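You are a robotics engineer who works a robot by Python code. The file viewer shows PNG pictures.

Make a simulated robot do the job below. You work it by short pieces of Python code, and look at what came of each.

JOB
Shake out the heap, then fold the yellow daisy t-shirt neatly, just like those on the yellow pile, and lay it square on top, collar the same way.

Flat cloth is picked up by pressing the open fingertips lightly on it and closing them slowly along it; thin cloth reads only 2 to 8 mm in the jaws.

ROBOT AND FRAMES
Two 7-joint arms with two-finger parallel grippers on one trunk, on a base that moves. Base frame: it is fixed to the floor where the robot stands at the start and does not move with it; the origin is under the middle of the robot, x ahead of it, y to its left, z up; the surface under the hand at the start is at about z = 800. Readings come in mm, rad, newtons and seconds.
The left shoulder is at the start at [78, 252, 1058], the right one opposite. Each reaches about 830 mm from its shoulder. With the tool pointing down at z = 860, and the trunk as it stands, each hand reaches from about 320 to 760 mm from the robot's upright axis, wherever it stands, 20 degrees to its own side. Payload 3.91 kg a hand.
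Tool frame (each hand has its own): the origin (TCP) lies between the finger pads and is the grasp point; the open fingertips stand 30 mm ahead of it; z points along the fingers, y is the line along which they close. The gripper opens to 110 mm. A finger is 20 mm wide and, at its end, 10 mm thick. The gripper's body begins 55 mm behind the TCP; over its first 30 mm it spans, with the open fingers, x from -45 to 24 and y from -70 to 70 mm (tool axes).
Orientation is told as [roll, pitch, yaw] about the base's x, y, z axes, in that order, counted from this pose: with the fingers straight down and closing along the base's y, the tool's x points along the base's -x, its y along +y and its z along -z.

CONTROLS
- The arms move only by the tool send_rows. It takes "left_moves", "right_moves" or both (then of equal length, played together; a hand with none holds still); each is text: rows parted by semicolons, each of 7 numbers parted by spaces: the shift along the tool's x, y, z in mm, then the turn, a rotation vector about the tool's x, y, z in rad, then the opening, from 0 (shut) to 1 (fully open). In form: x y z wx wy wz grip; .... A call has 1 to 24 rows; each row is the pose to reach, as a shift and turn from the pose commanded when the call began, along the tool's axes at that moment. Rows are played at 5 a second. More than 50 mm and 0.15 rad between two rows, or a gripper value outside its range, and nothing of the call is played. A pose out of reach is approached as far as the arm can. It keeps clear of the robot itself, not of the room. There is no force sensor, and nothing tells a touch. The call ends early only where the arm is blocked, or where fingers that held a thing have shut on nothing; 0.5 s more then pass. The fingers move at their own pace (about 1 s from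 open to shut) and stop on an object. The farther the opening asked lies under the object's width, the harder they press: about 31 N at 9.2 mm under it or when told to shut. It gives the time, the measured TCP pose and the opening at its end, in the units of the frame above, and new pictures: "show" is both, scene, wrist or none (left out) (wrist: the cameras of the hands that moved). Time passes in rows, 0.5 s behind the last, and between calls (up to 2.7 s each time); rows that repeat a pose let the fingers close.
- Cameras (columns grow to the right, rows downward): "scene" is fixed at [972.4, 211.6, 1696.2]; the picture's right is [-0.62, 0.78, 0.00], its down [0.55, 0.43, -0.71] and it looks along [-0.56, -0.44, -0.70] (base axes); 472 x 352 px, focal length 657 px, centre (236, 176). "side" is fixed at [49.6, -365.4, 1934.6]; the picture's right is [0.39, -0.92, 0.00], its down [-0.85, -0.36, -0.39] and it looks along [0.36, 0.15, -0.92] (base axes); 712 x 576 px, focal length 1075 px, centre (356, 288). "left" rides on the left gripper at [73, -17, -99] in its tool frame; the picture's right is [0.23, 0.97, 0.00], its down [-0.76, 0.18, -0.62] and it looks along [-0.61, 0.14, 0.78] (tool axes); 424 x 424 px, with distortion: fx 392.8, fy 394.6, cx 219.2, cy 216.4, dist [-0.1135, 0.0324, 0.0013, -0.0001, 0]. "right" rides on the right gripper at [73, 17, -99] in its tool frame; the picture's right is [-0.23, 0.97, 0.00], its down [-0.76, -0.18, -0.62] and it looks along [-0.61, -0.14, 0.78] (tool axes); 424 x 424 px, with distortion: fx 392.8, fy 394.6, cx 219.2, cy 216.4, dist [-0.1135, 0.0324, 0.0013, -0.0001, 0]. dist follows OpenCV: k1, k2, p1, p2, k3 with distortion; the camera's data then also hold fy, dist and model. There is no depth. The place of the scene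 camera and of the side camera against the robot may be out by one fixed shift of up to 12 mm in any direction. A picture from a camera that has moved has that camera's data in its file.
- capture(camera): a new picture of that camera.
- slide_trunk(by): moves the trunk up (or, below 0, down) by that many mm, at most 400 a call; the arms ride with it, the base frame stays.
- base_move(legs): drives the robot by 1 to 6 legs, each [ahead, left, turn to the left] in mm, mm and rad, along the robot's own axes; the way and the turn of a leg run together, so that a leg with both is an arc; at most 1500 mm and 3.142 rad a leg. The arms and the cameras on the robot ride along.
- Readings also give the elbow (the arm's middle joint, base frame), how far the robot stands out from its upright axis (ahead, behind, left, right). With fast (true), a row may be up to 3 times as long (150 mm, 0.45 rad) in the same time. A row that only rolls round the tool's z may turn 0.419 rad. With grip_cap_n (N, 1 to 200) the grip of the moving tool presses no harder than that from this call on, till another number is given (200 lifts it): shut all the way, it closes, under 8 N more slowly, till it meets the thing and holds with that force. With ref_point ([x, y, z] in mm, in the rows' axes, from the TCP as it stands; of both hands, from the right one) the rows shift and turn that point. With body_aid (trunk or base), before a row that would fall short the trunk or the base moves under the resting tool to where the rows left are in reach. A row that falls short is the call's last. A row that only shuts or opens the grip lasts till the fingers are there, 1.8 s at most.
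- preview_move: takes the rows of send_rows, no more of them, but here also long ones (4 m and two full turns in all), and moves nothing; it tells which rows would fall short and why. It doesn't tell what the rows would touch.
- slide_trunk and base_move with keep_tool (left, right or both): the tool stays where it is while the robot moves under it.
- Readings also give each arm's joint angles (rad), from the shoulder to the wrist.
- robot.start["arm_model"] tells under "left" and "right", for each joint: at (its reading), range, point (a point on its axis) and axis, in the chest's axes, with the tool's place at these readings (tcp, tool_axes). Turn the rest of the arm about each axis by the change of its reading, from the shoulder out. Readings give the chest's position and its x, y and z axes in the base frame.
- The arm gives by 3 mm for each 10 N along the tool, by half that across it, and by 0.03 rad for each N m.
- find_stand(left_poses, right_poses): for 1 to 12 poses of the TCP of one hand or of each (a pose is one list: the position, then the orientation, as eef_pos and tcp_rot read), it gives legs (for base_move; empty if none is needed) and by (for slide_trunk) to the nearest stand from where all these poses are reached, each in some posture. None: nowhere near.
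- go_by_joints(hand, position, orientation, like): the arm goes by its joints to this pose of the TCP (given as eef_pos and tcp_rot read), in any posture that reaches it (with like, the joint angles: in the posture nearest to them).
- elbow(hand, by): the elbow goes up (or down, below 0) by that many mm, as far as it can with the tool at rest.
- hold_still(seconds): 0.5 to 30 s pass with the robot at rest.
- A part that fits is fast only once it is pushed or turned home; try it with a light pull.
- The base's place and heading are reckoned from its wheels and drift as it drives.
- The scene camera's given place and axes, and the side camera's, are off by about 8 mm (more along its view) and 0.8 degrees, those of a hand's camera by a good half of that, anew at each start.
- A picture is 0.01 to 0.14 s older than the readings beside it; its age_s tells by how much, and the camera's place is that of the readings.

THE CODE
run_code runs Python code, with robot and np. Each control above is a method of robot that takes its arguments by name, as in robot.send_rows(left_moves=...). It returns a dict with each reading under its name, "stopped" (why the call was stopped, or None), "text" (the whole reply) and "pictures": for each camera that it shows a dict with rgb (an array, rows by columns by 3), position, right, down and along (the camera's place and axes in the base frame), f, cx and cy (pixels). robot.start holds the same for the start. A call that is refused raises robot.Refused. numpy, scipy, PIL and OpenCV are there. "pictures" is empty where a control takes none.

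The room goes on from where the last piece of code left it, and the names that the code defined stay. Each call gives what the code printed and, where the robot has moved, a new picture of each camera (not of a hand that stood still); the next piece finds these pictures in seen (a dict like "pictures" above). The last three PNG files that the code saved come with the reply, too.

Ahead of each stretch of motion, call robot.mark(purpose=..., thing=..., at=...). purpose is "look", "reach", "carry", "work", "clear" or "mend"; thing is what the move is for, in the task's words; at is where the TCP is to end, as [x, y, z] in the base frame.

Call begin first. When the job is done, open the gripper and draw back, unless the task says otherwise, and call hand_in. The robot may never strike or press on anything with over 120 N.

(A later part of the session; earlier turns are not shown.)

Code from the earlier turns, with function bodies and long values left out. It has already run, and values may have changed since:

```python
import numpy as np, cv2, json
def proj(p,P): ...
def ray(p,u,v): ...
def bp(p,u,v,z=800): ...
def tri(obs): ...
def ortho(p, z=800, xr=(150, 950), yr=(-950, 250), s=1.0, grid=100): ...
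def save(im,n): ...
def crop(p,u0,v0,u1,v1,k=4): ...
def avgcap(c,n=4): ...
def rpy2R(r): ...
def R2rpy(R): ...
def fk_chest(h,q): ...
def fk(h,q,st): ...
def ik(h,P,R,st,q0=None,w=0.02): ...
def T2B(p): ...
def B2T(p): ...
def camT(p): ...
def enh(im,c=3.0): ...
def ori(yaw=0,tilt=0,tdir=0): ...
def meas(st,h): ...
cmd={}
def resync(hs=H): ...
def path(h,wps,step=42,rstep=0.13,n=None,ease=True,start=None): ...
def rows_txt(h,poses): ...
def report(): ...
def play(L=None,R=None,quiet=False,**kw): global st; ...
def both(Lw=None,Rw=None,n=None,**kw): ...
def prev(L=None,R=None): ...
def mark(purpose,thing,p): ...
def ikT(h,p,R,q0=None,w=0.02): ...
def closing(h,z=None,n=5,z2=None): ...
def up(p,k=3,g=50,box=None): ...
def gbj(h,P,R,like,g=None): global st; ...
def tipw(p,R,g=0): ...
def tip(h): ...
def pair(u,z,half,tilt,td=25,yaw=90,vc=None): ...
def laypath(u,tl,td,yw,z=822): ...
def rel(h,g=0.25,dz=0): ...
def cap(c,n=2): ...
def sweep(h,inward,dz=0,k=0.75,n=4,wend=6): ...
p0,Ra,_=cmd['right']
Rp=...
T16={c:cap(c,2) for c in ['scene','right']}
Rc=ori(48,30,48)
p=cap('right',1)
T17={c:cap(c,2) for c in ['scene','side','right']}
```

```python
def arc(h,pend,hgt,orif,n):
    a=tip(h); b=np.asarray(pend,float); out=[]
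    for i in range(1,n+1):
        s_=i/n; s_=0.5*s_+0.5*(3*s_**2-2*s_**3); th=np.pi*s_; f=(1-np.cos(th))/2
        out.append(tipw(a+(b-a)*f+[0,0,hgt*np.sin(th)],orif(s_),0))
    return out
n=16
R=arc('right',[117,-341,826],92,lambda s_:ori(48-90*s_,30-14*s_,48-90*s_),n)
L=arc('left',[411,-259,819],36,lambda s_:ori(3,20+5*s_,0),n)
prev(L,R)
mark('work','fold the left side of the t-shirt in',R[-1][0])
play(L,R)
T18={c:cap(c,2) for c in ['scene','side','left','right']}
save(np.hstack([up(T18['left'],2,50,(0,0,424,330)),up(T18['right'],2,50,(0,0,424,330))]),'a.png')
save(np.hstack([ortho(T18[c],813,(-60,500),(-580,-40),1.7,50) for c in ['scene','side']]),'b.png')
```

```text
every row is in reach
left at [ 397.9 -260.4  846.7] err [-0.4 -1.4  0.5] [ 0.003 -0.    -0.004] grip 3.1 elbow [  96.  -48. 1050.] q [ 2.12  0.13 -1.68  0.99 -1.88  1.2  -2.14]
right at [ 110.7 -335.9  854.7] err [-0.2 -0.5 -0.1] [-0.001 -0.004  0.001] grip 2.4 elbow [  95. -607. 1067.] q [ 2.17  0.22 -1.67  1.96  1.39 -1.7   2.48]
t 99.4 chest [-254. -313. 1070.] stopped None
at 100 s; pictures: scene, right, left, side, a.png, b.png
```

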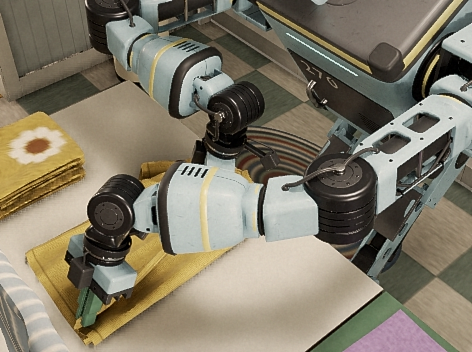

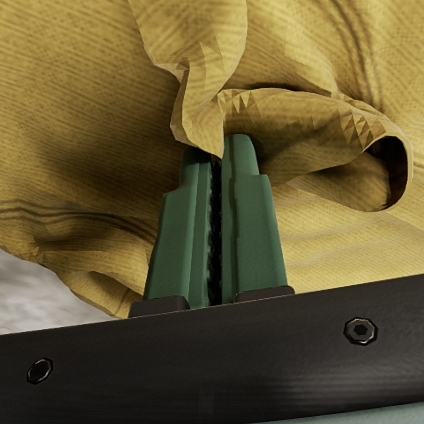

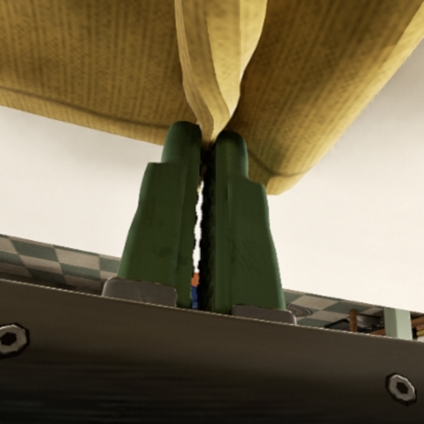

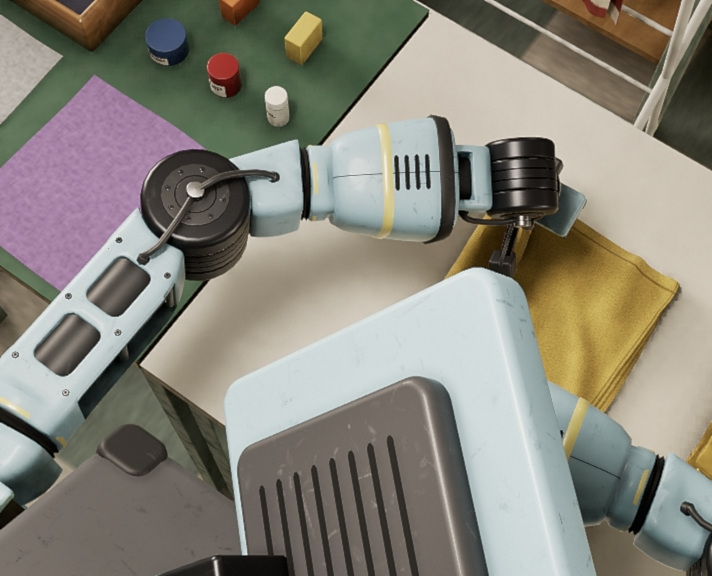

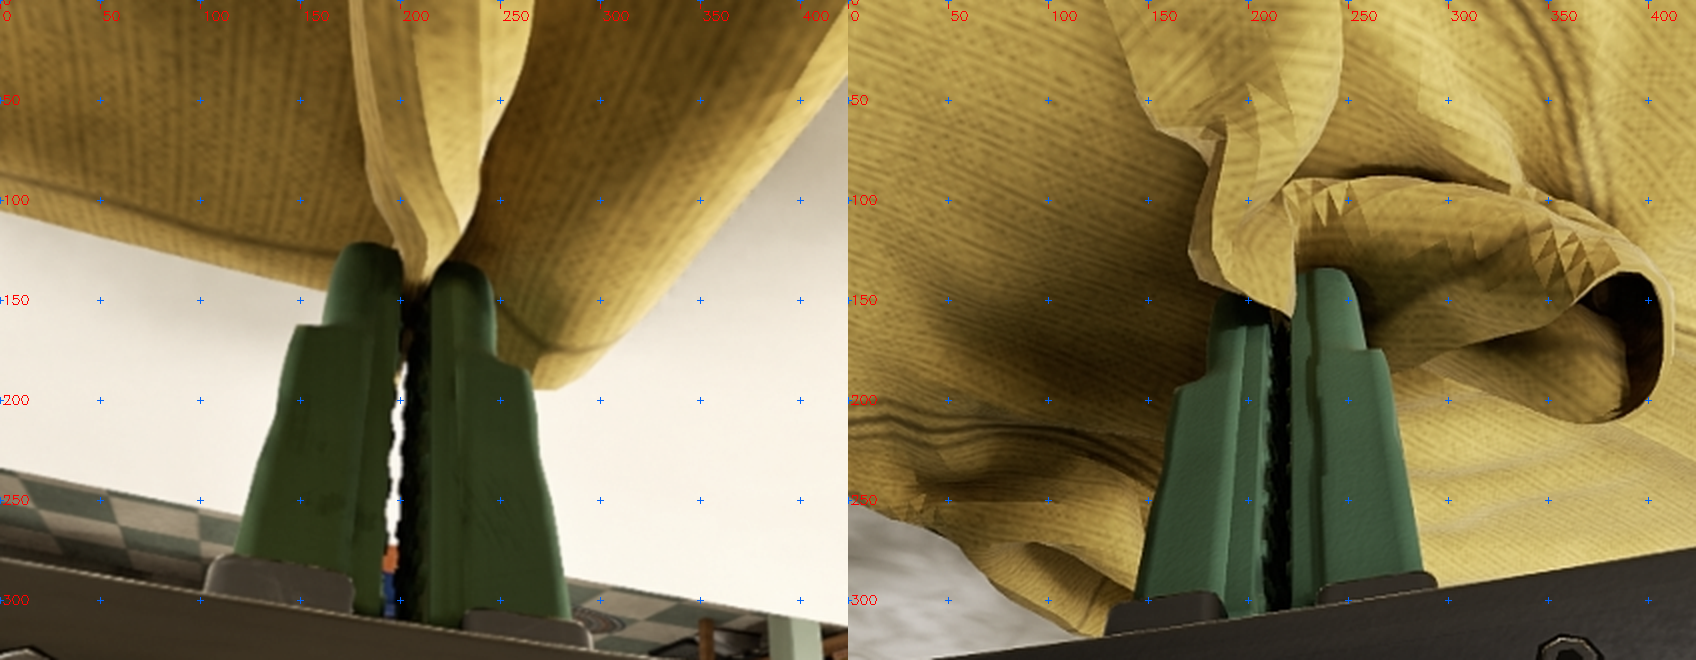

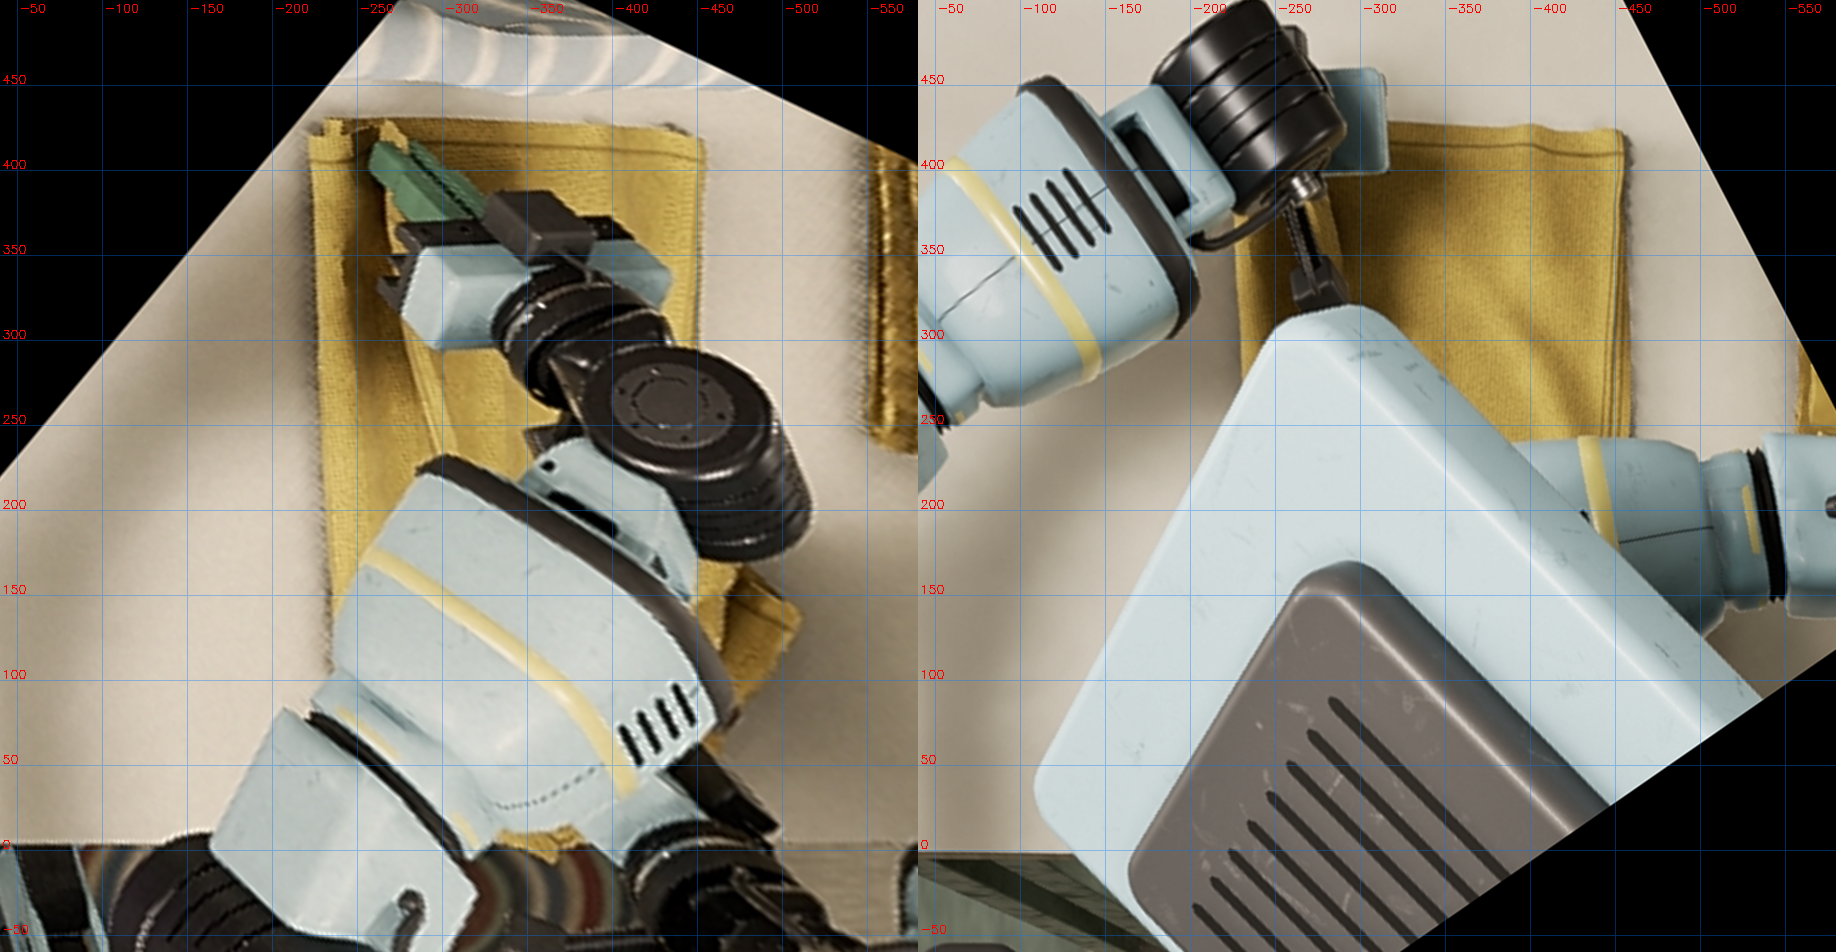

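```python
RL=cmd['left'][1]; RR=ori(-42,20,-42)
L,R=both([tipw([411,-250,832],RL,0),tipw([411,-236,836],RL,0),tipw([411,-240,827],RL,0),tipw([411,-246,819],RL,0)],
         [tipw([117,-322,856],RR,0),tipw([118,-298,866],RR,0),tipw([119,-308,842],RR,0),tipw([120,-322,826],RR,0)],step=17)
print(len(L))
mark('work','fold the left side of the t-shirt in',R[-1][0])
play(L,R)
T19={c:cap(c,2) for c in ['scene','side','left','right']}
save(np.hstack([up(T19['left'],2,50,(0,0,424,330)),up(T19['right'],2,50,(0,0,424,330))]),'a.png')
save(np.hstack([ortho(T19[c],813,(-60,500),(-580,-40),1.7,50) for c in ['scene','side']]),'b.png')
```

```text
8
left at [ 398.  -247.2  846.8] err [-0.3 -1.2  0.6] [ 0.003 -0.    -0.002] grip 3.1 elbow [  95.  -36. 1050.] q [ 2.12  0.16 -1.68  1.03 -1.88  1.2  -2.15]
right at [ 112. -316.  854.] err [-0.3 -0.8 -0.2] [-0.003 -0.003 -0.002] grip 2.4 elbow [  98. -576. 1072.] q [ 2.19  0.13 -1.7   1.91  1.37 -1.73  2.51]
t 101.6 chest [-254. -313. 1069.] stopped None
at 102 s; pictures: scene, right, left, side, a.png, b.png
```

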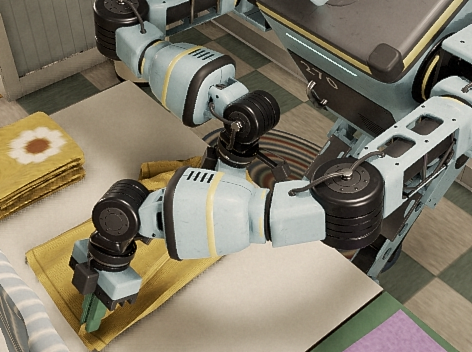

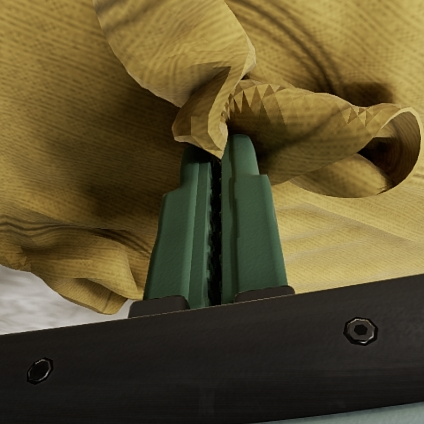

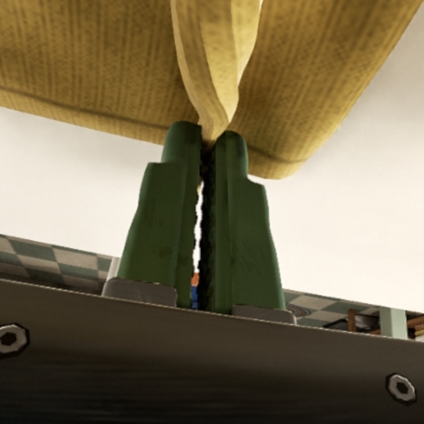

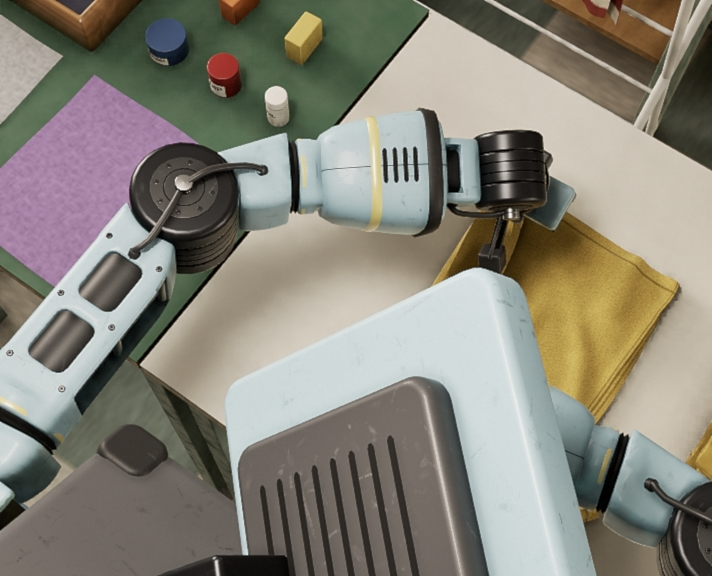

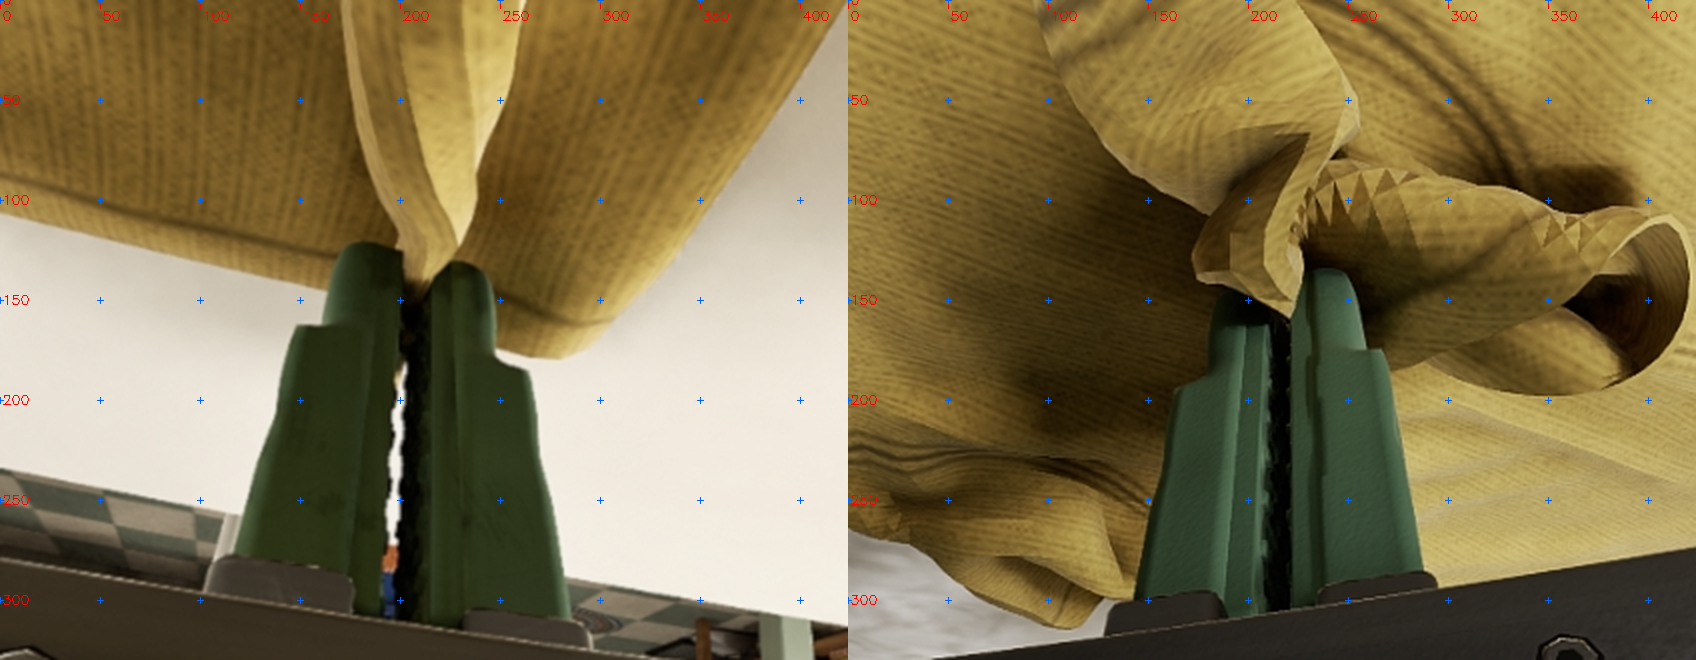

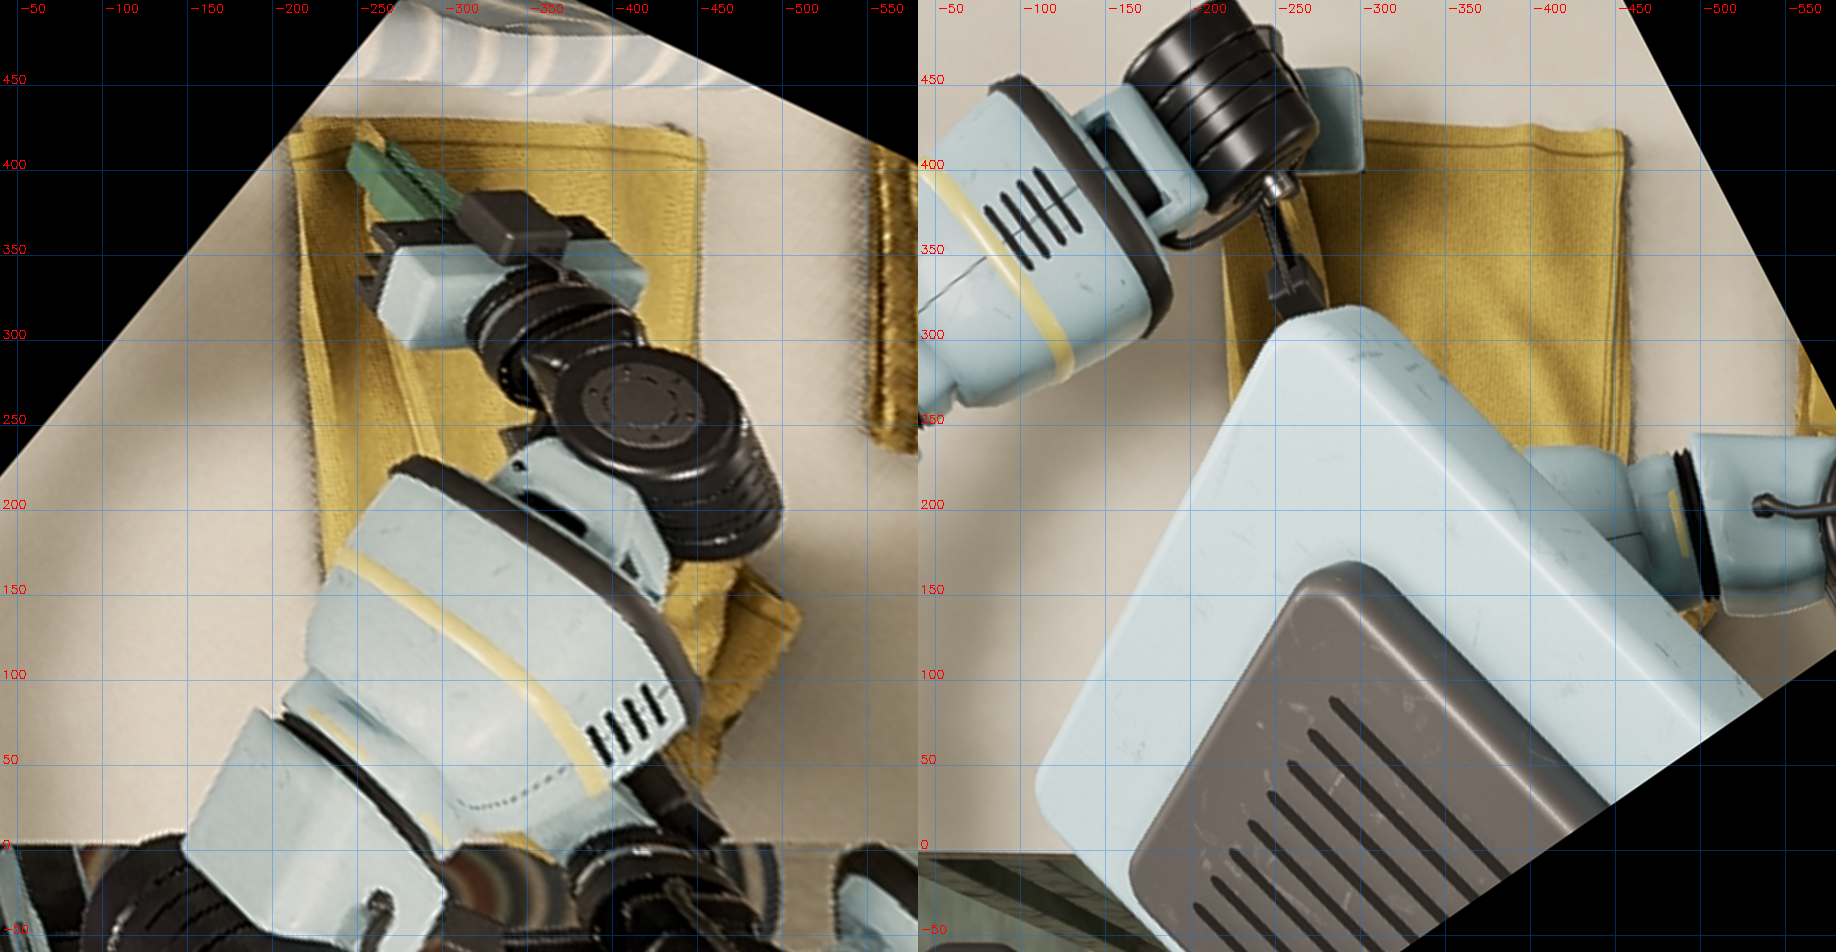

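```python
RL=cmd['left'][1]; RR=ori(-42,20,-42)
Lp=[tipw([411,-249,819],RL,0),tipw([411,-252,818],RL,0),tipw([411,-253,817],RL,0),tipw([411,-258,817],RL,0.16),tipw([411,-268,819],RL,0.3),tipw([411,-280,824],RL,0.36)]
Rp=[tipw([121,-332,828],RR,0),tipw([122,-344,828],RR,0),tipw([123,-348,825],RR,0),tipw([125,-354,825],RR,0.16),tipw([128,-364,826],RR,0.3),tipw([131,-376,832],RR,0.36)]
Lp+=path('left',[tipw([400,-290,870],ori(3,22,0),0.36),([300,-290,945],ori(0,10,0),0.38),([170,-300,965],ori(-10,5,-10),0.38)],start=Lp[-1])
Rp+=path('right',[tipw([135,-392,875],RR,0.36),([200,-470,940],ori(-22,15,-20),0.38),([345,-460,915],ori(0,18,0),0.38)],start=Rp[-1],n=len(Lp)-6)
print(len(Lp)); prev(Lp,Rp)
mark('reach','right sleeve and hem corner of the t-shirt',Rp[-1][0])
play(Lp,Rp)
T20={c:cap(c,2) for c in ['scene','side','left','right']}
save(np.hstack([up(T20['left'],2,50,(0,0,424,330)),up(T20['right'],2,50,(0,0,424,330))]),'a.png')
save(np.hstack([ortho(T20[c],813,(-60,500),(-580,-140),1.9,50) for c in ['scene','left']]),'b.png')
```

```text
14
every row is in reach
left at [ 169.6 -300.8  965.4] err [-0.4 -0.8  0.4] [-0.001 -0.004 -0.001] grip 39.8 elbow [8.600e+01 1.000e+00 1.118e+03] q [ 2.31  0.27 -1.49  1.71 -1.47  1.65 -1.88]
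right at [ 344.  -461.4  915.5] err [-1.  -1.4  0.5] [-0.     0.     0.003] grip 42.2 elbow [  74. -686. 1087.] q [ 2.23  0.46 -1.61  1.37  1.4  -1.4   0.93]
t 105.4 chest [-254. -313. 1069.] stopped None
at 105 s; pictures: scene, right, left, side, a.png, b.png
```

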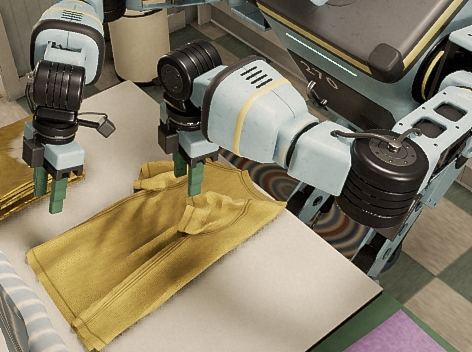

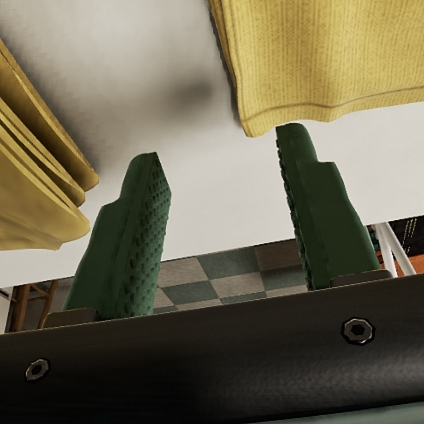

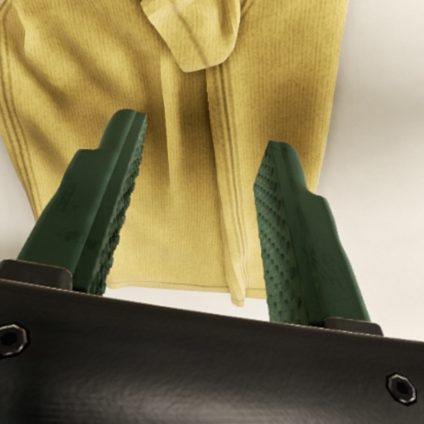

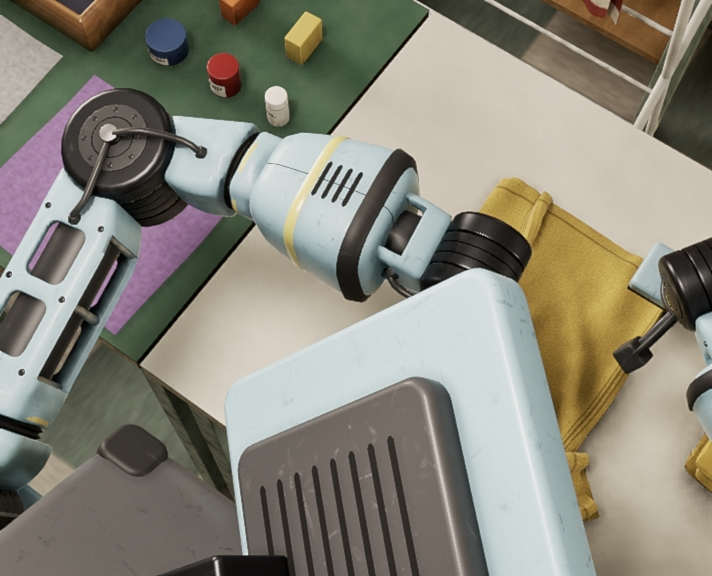

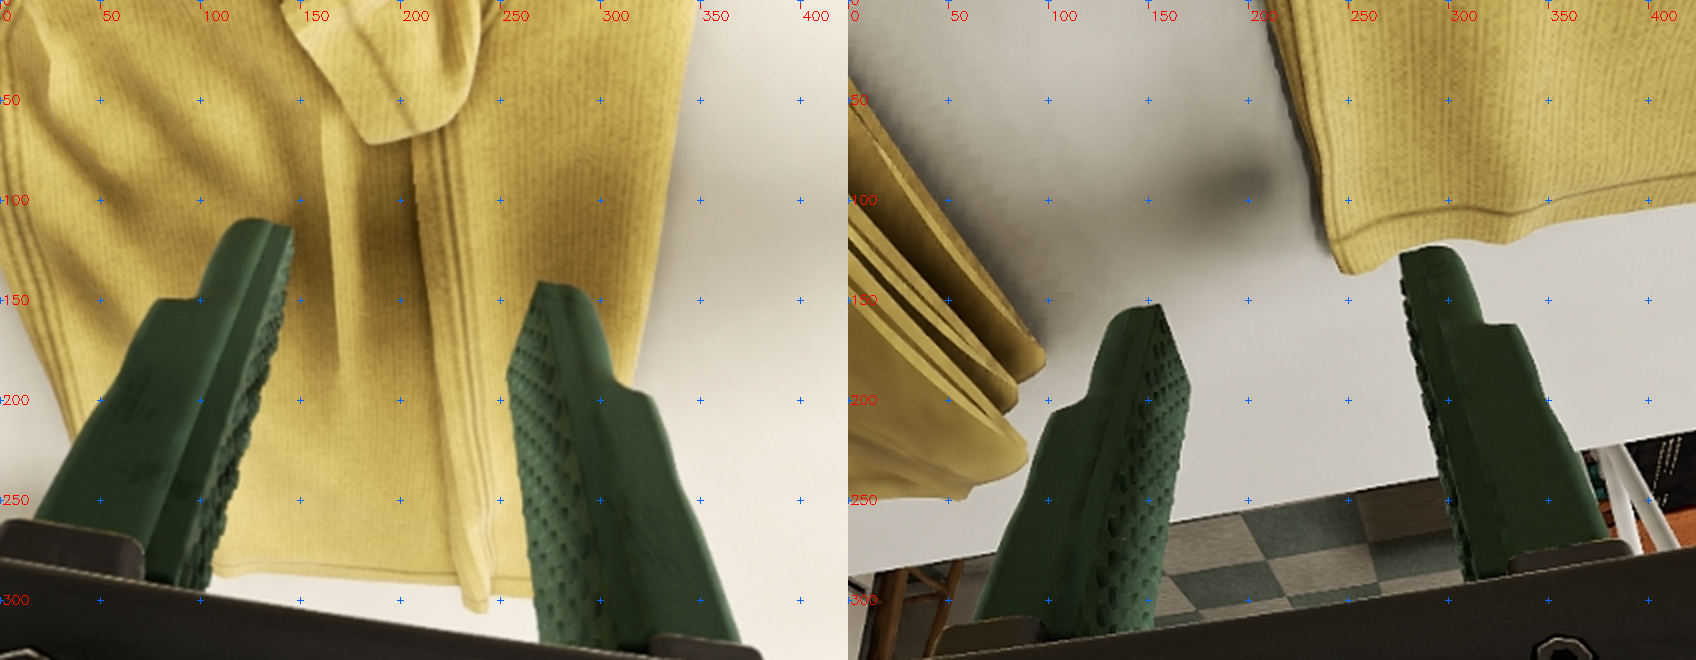

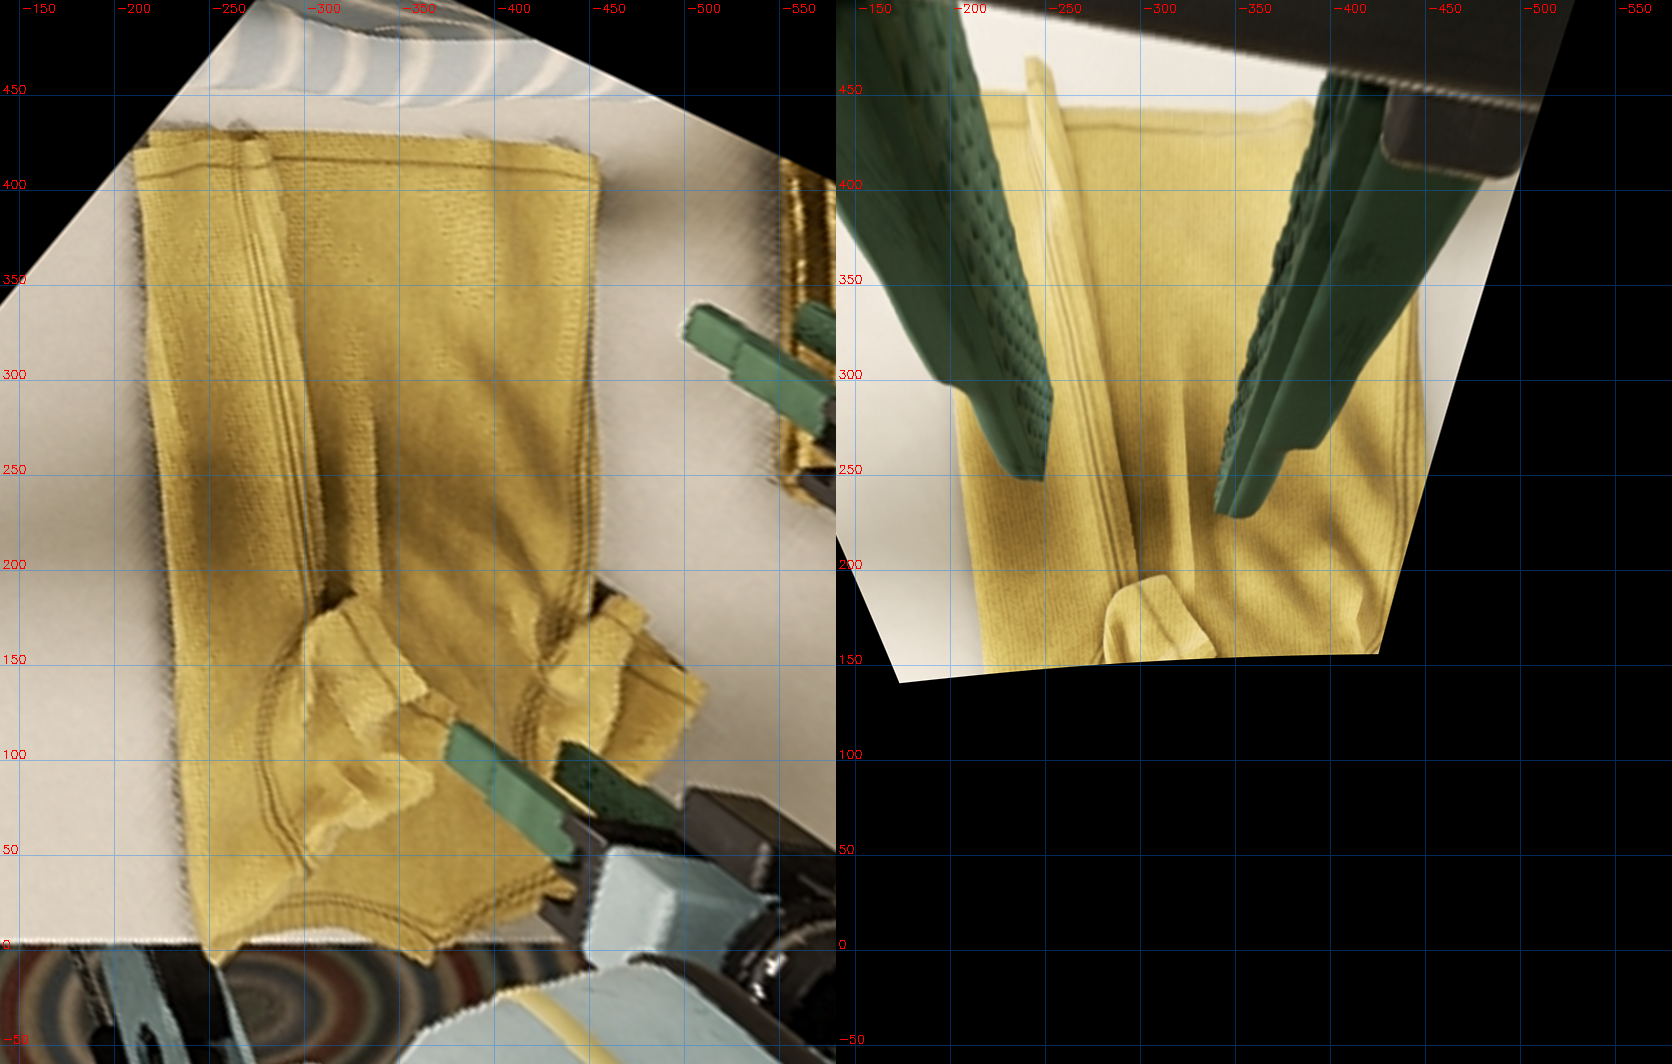

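```python
def rebase(p,c):
    q=dict(p); return q
c=T20['right']
for px in [(247,135),(236,100),(222,50),(215,0),(300,119),(400,104)]: print(px,bp(c,*px,814).round(1))
Lg=ori(-42,30,-42)
L,R=both([([120,-400,930],ori(-32,22,-32),0.38),tipw([88,-478,858],Lg,0.38)],[tipw([401,-448,845],ori(0,20,0),0.37),tipw([403,-448,809],ori(0,20,0),0.37)],step=30)
print(len(L)); prev(L,R)
```

```text
(247, 135) [ 413. -453.  814.]
(236, 100) [ 385.3 -454.6  814. ]
(222, 50) [ 353.4 -455.5  814. ]
(215, 0) [ 328.4 -453.2  814. ]
(300, 119) [ 408.7 -420.6  814. ]
(400, 104) [ 412.  -361.5  814. ]
9
every row is in reach
at 105 s; pictures: scene, side
```

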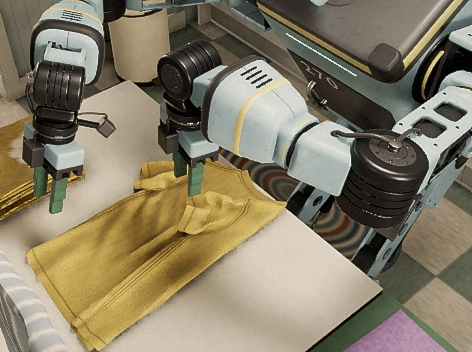

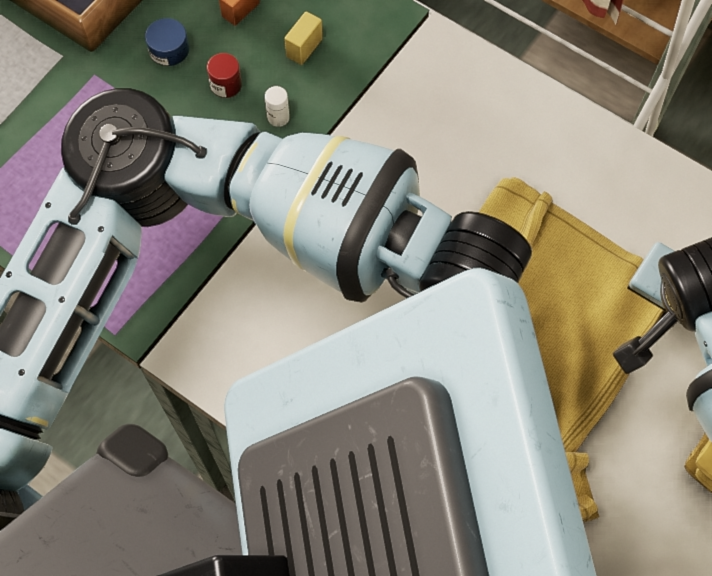

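```python
L,R=both([([120,-400,930],ori(-32,22,-32),0.38),tipw([88,-478,858],Lg,0.38)],[tipw([399,-448,845],ori(0,20,0),0.37),tipw([401,-447,808],ori(0,20,0),0.37)],step=30)
play(L,R)
T21={c:cap(c,2) for c in ['scene','side','left','right']}
save(np.hstack([up(T21['left'],2,50,(0,0,424,330)),up(T21['right'],2,50,(0,0,424,330))]),'a.png')
save(np.hstack([ortho(T21['left'],813,(0,220),(-580,-380),4,20),ortho(T17['scene'],813,(0,220),(-580,-380),4,20)]),'b.png')
```

```text
left at [  76.5 -469.5  884.5] err [-0.3 -1.6  0.5] [ 0.    -0.002 -0.001] grip 39.8 elbow [  92. -111. 1080.] q [ 2.21 -0.06 -1.65  1.9  -2.04  1.31 -1.83]
right at [ 390.6 -447.2  836.2] err [-0.1 -0.2  0. ] [-0.     0.     0.001] grip 42.2 elbow [  88. -642. 1041.] q [ 2.09  0.33 -1.62  1.11  1.3  -1.24  0.84]
t 107.9 chest [-254. -313. 1070.] stopped None
at 108 s; pictures: scene, right, left, side, a.png, b.png
```

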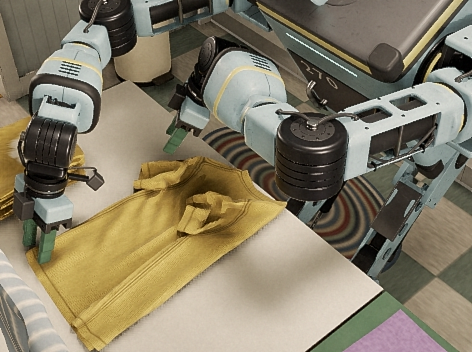

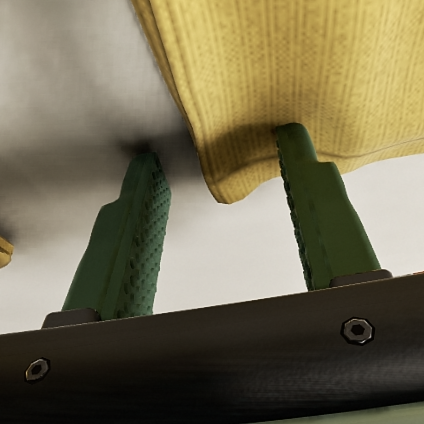

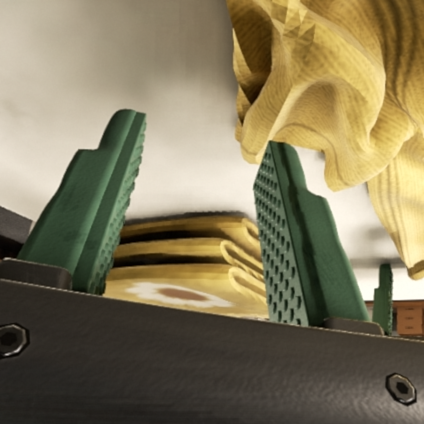

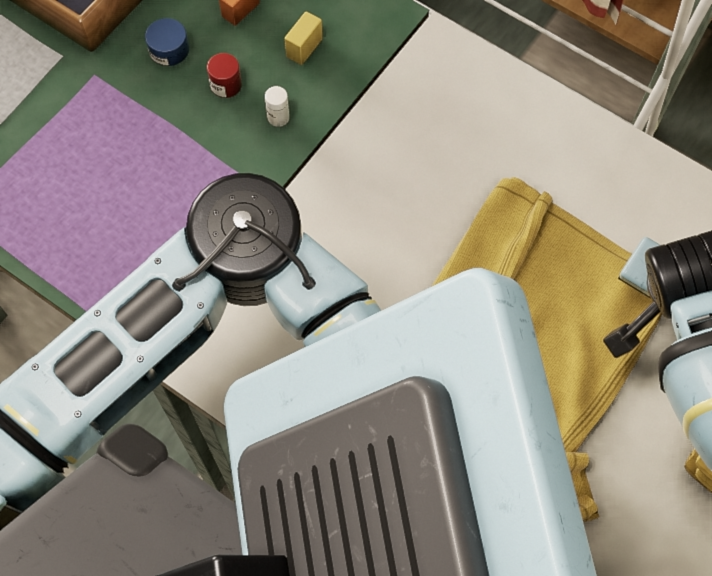

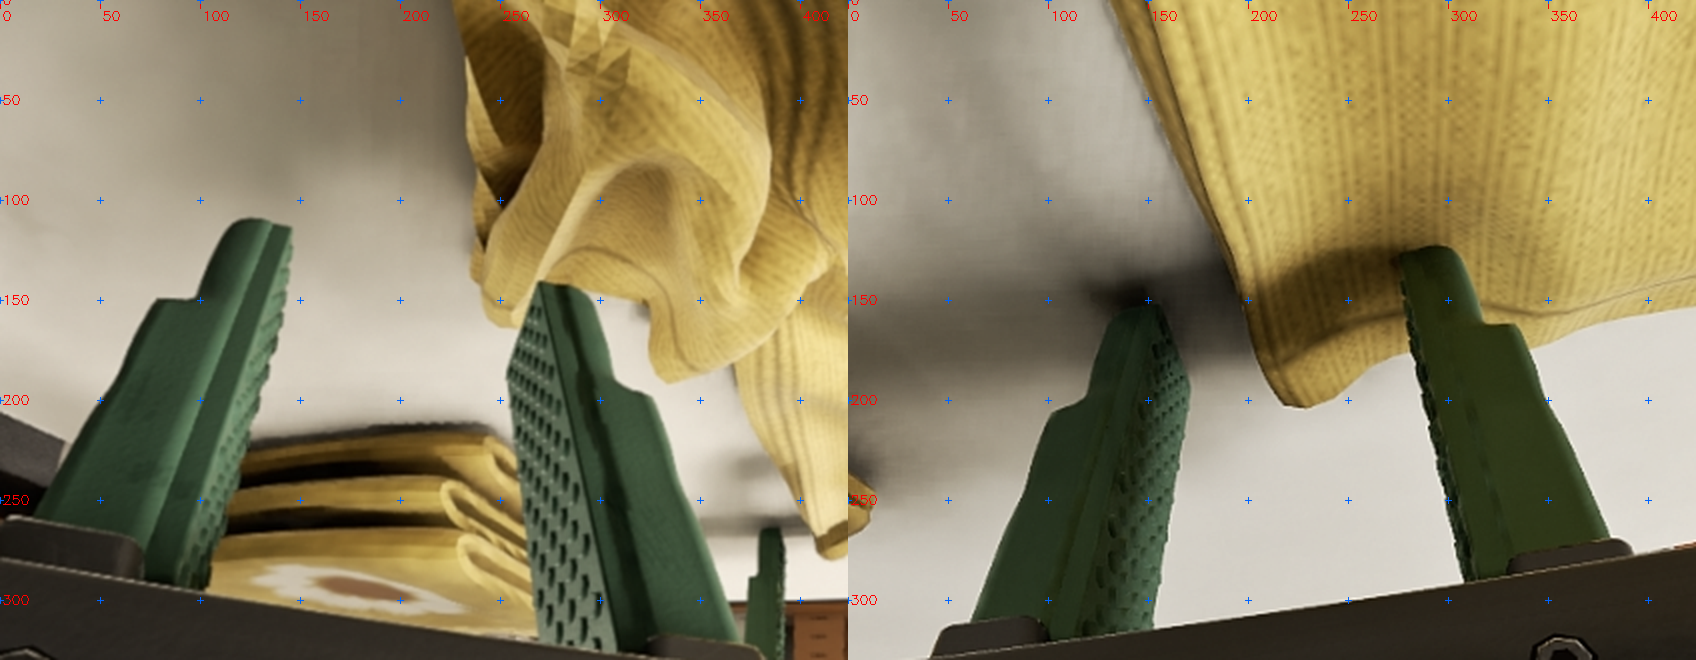

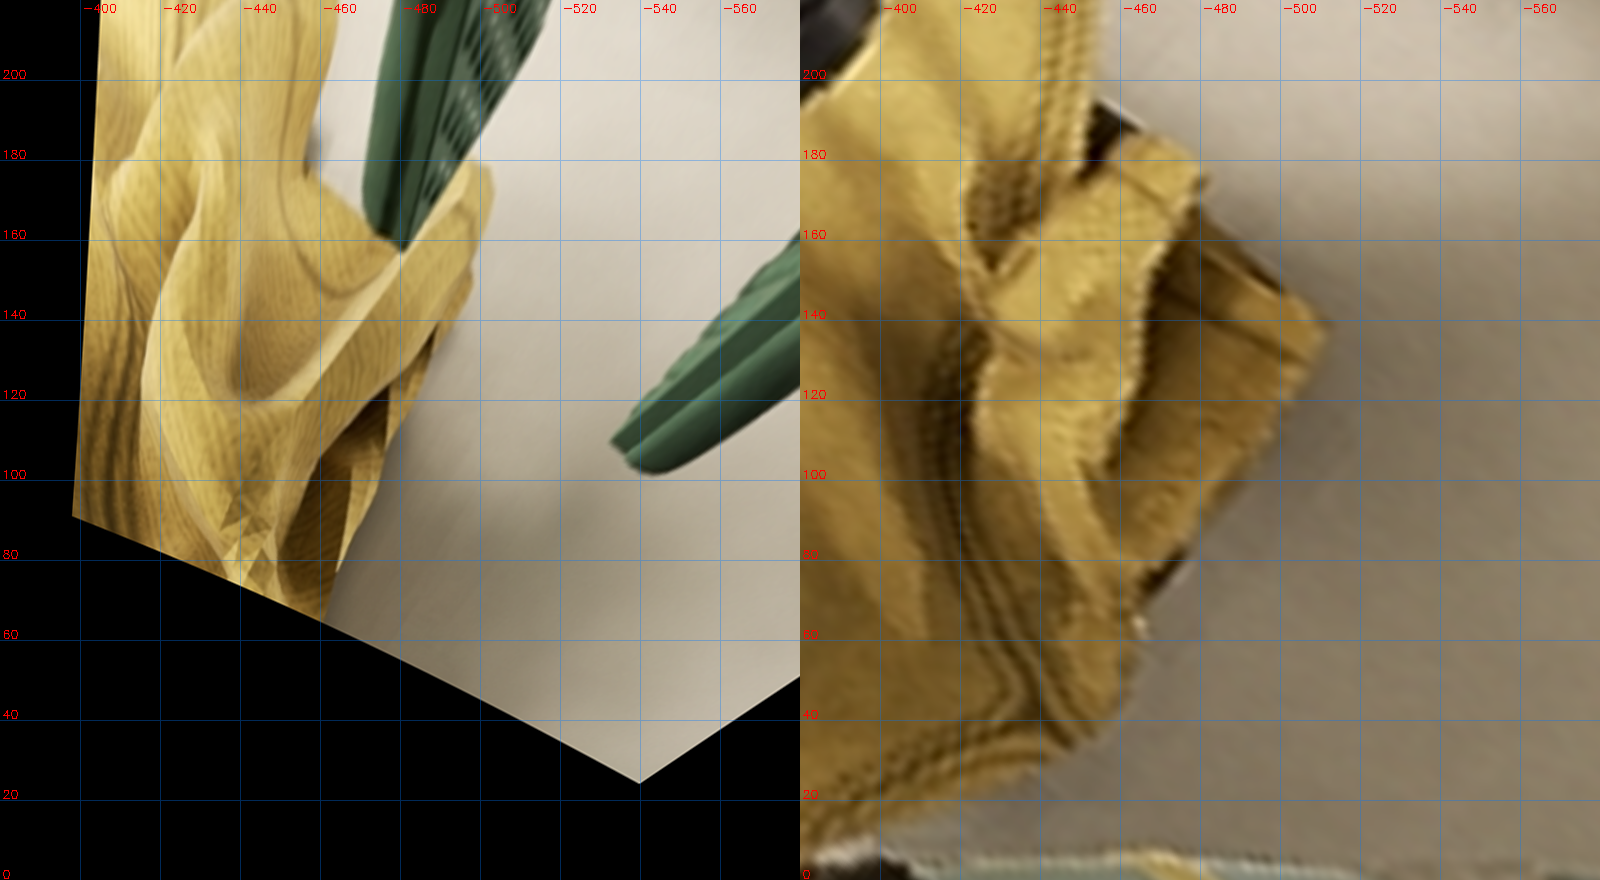

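```python
Lg=ori(-33,30,-33)
mark('reach','right cuff of the t-shirt',tipw([131,-478,812],Lg)[0])
play(path('left',[tipw([124,-476,848],Lg,0.35),tipw([131,-478,812],Lg,0.35)],step=20))
p=cap('left',1); save(up(p,2,50,(0,0,424,330)),'a.png')
```

```text
left at [ 118.1 -471.   838.7] err [-0.3 -1.2  0.7] [0.    0.002 0.002] grip 40.1 elbow [  91. -119. 1053.] q [ 2.13 -0.09 -1.73  1.75 -2.12  1.28 -1.75]
right at [ 390.6 -447.2  836.4] err [-0.1 -0.2  0.2] [0.002 0.    0.002] grip 42.2 elbow [  88. -642. 1041.] q [ 2.09  0.33 -1.62  1.11  1.3  -1.25  0.84]
t 109.2 chest [-254. -313. 1070.] stopped None
at 109 s; pictures: scene, left, side, a.png
```

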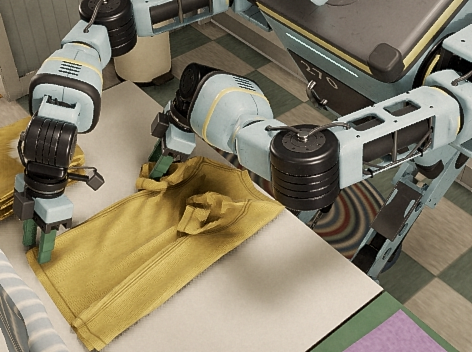

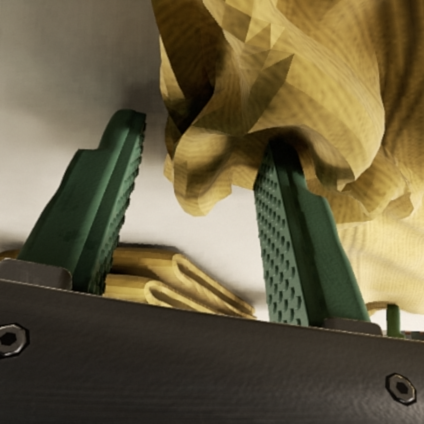

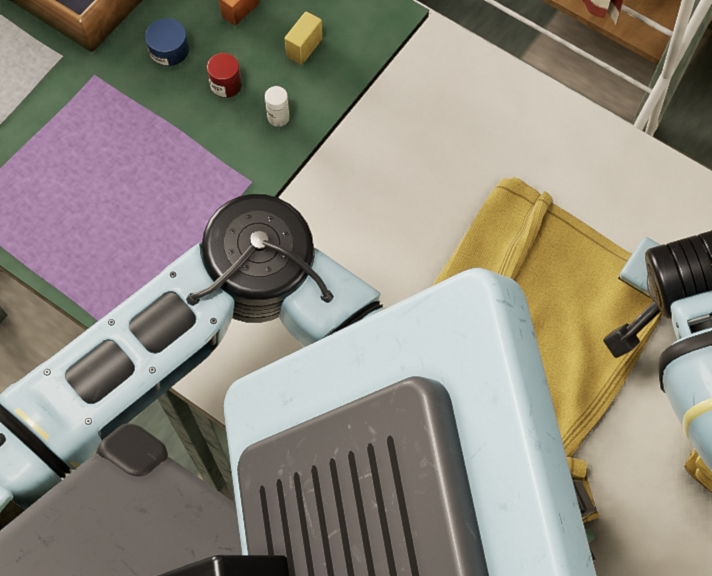

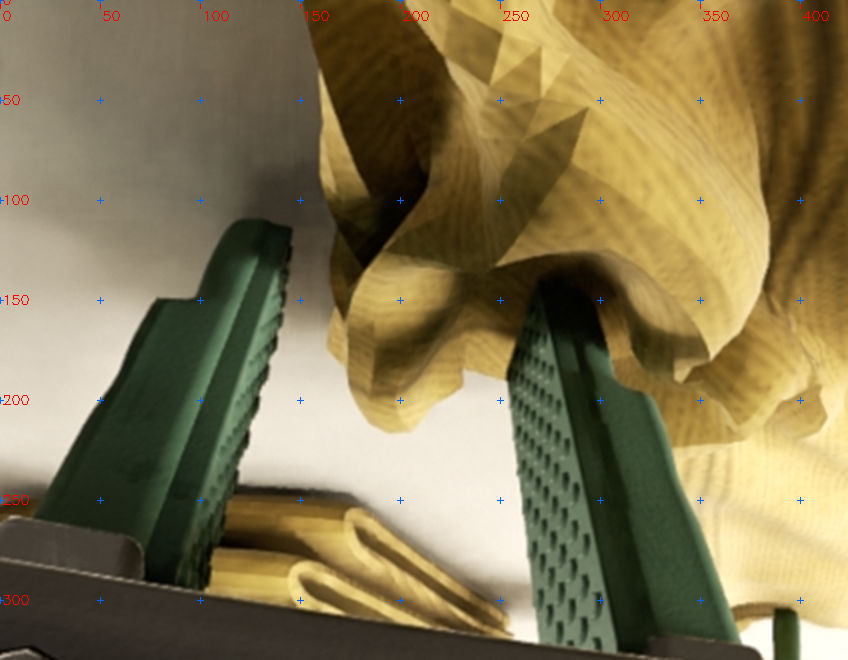

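```python
play(sweep('left',[0.545,0.839,0],-2,k=0.2),sweep('right',[0,1,0],-1.5))
T22={c:cap(c,2) for c in ['scene','left','right']}
save(np.hstack([up(T22['left'],2,50,(0,0,424,330)),up(T22['right'],2,50,(0,0,424,330))]),'a.png')
save(ortho(T22['scene'],813,(-40,460),(-560,-180),2.4,50),'b.png')
print(tip('left'),tip('right'))
```

```text
left at [ 119.4 -468.6  838.3] err [-0.8 -1.5  2.3] [-0.001 -0.008 -0.003] grip 3.4 elbow [  91. -117. 1053.] q [ 2.13 -0.08 -1.74  1.76 -2.13  1.28 -1.76]
right at [ 389.9 -434.3  835.6] err [-0.9 -0.3  0.9] [ 0.002 -0.004  0.002] grip 3.8 elbow [  90. -634. 1039.] q [ 2.08  0.3  -1.62  1.1   1.29 -1.25  0.85]
t 110.7 chest [-254. -313. 1070.] stopped None
[ 132.77125 -475.27325  810.     ] [ 401.     -433.9875  806.5   ]
at 111 s; pictures: scene, right, left, side, a.png, b.png
```

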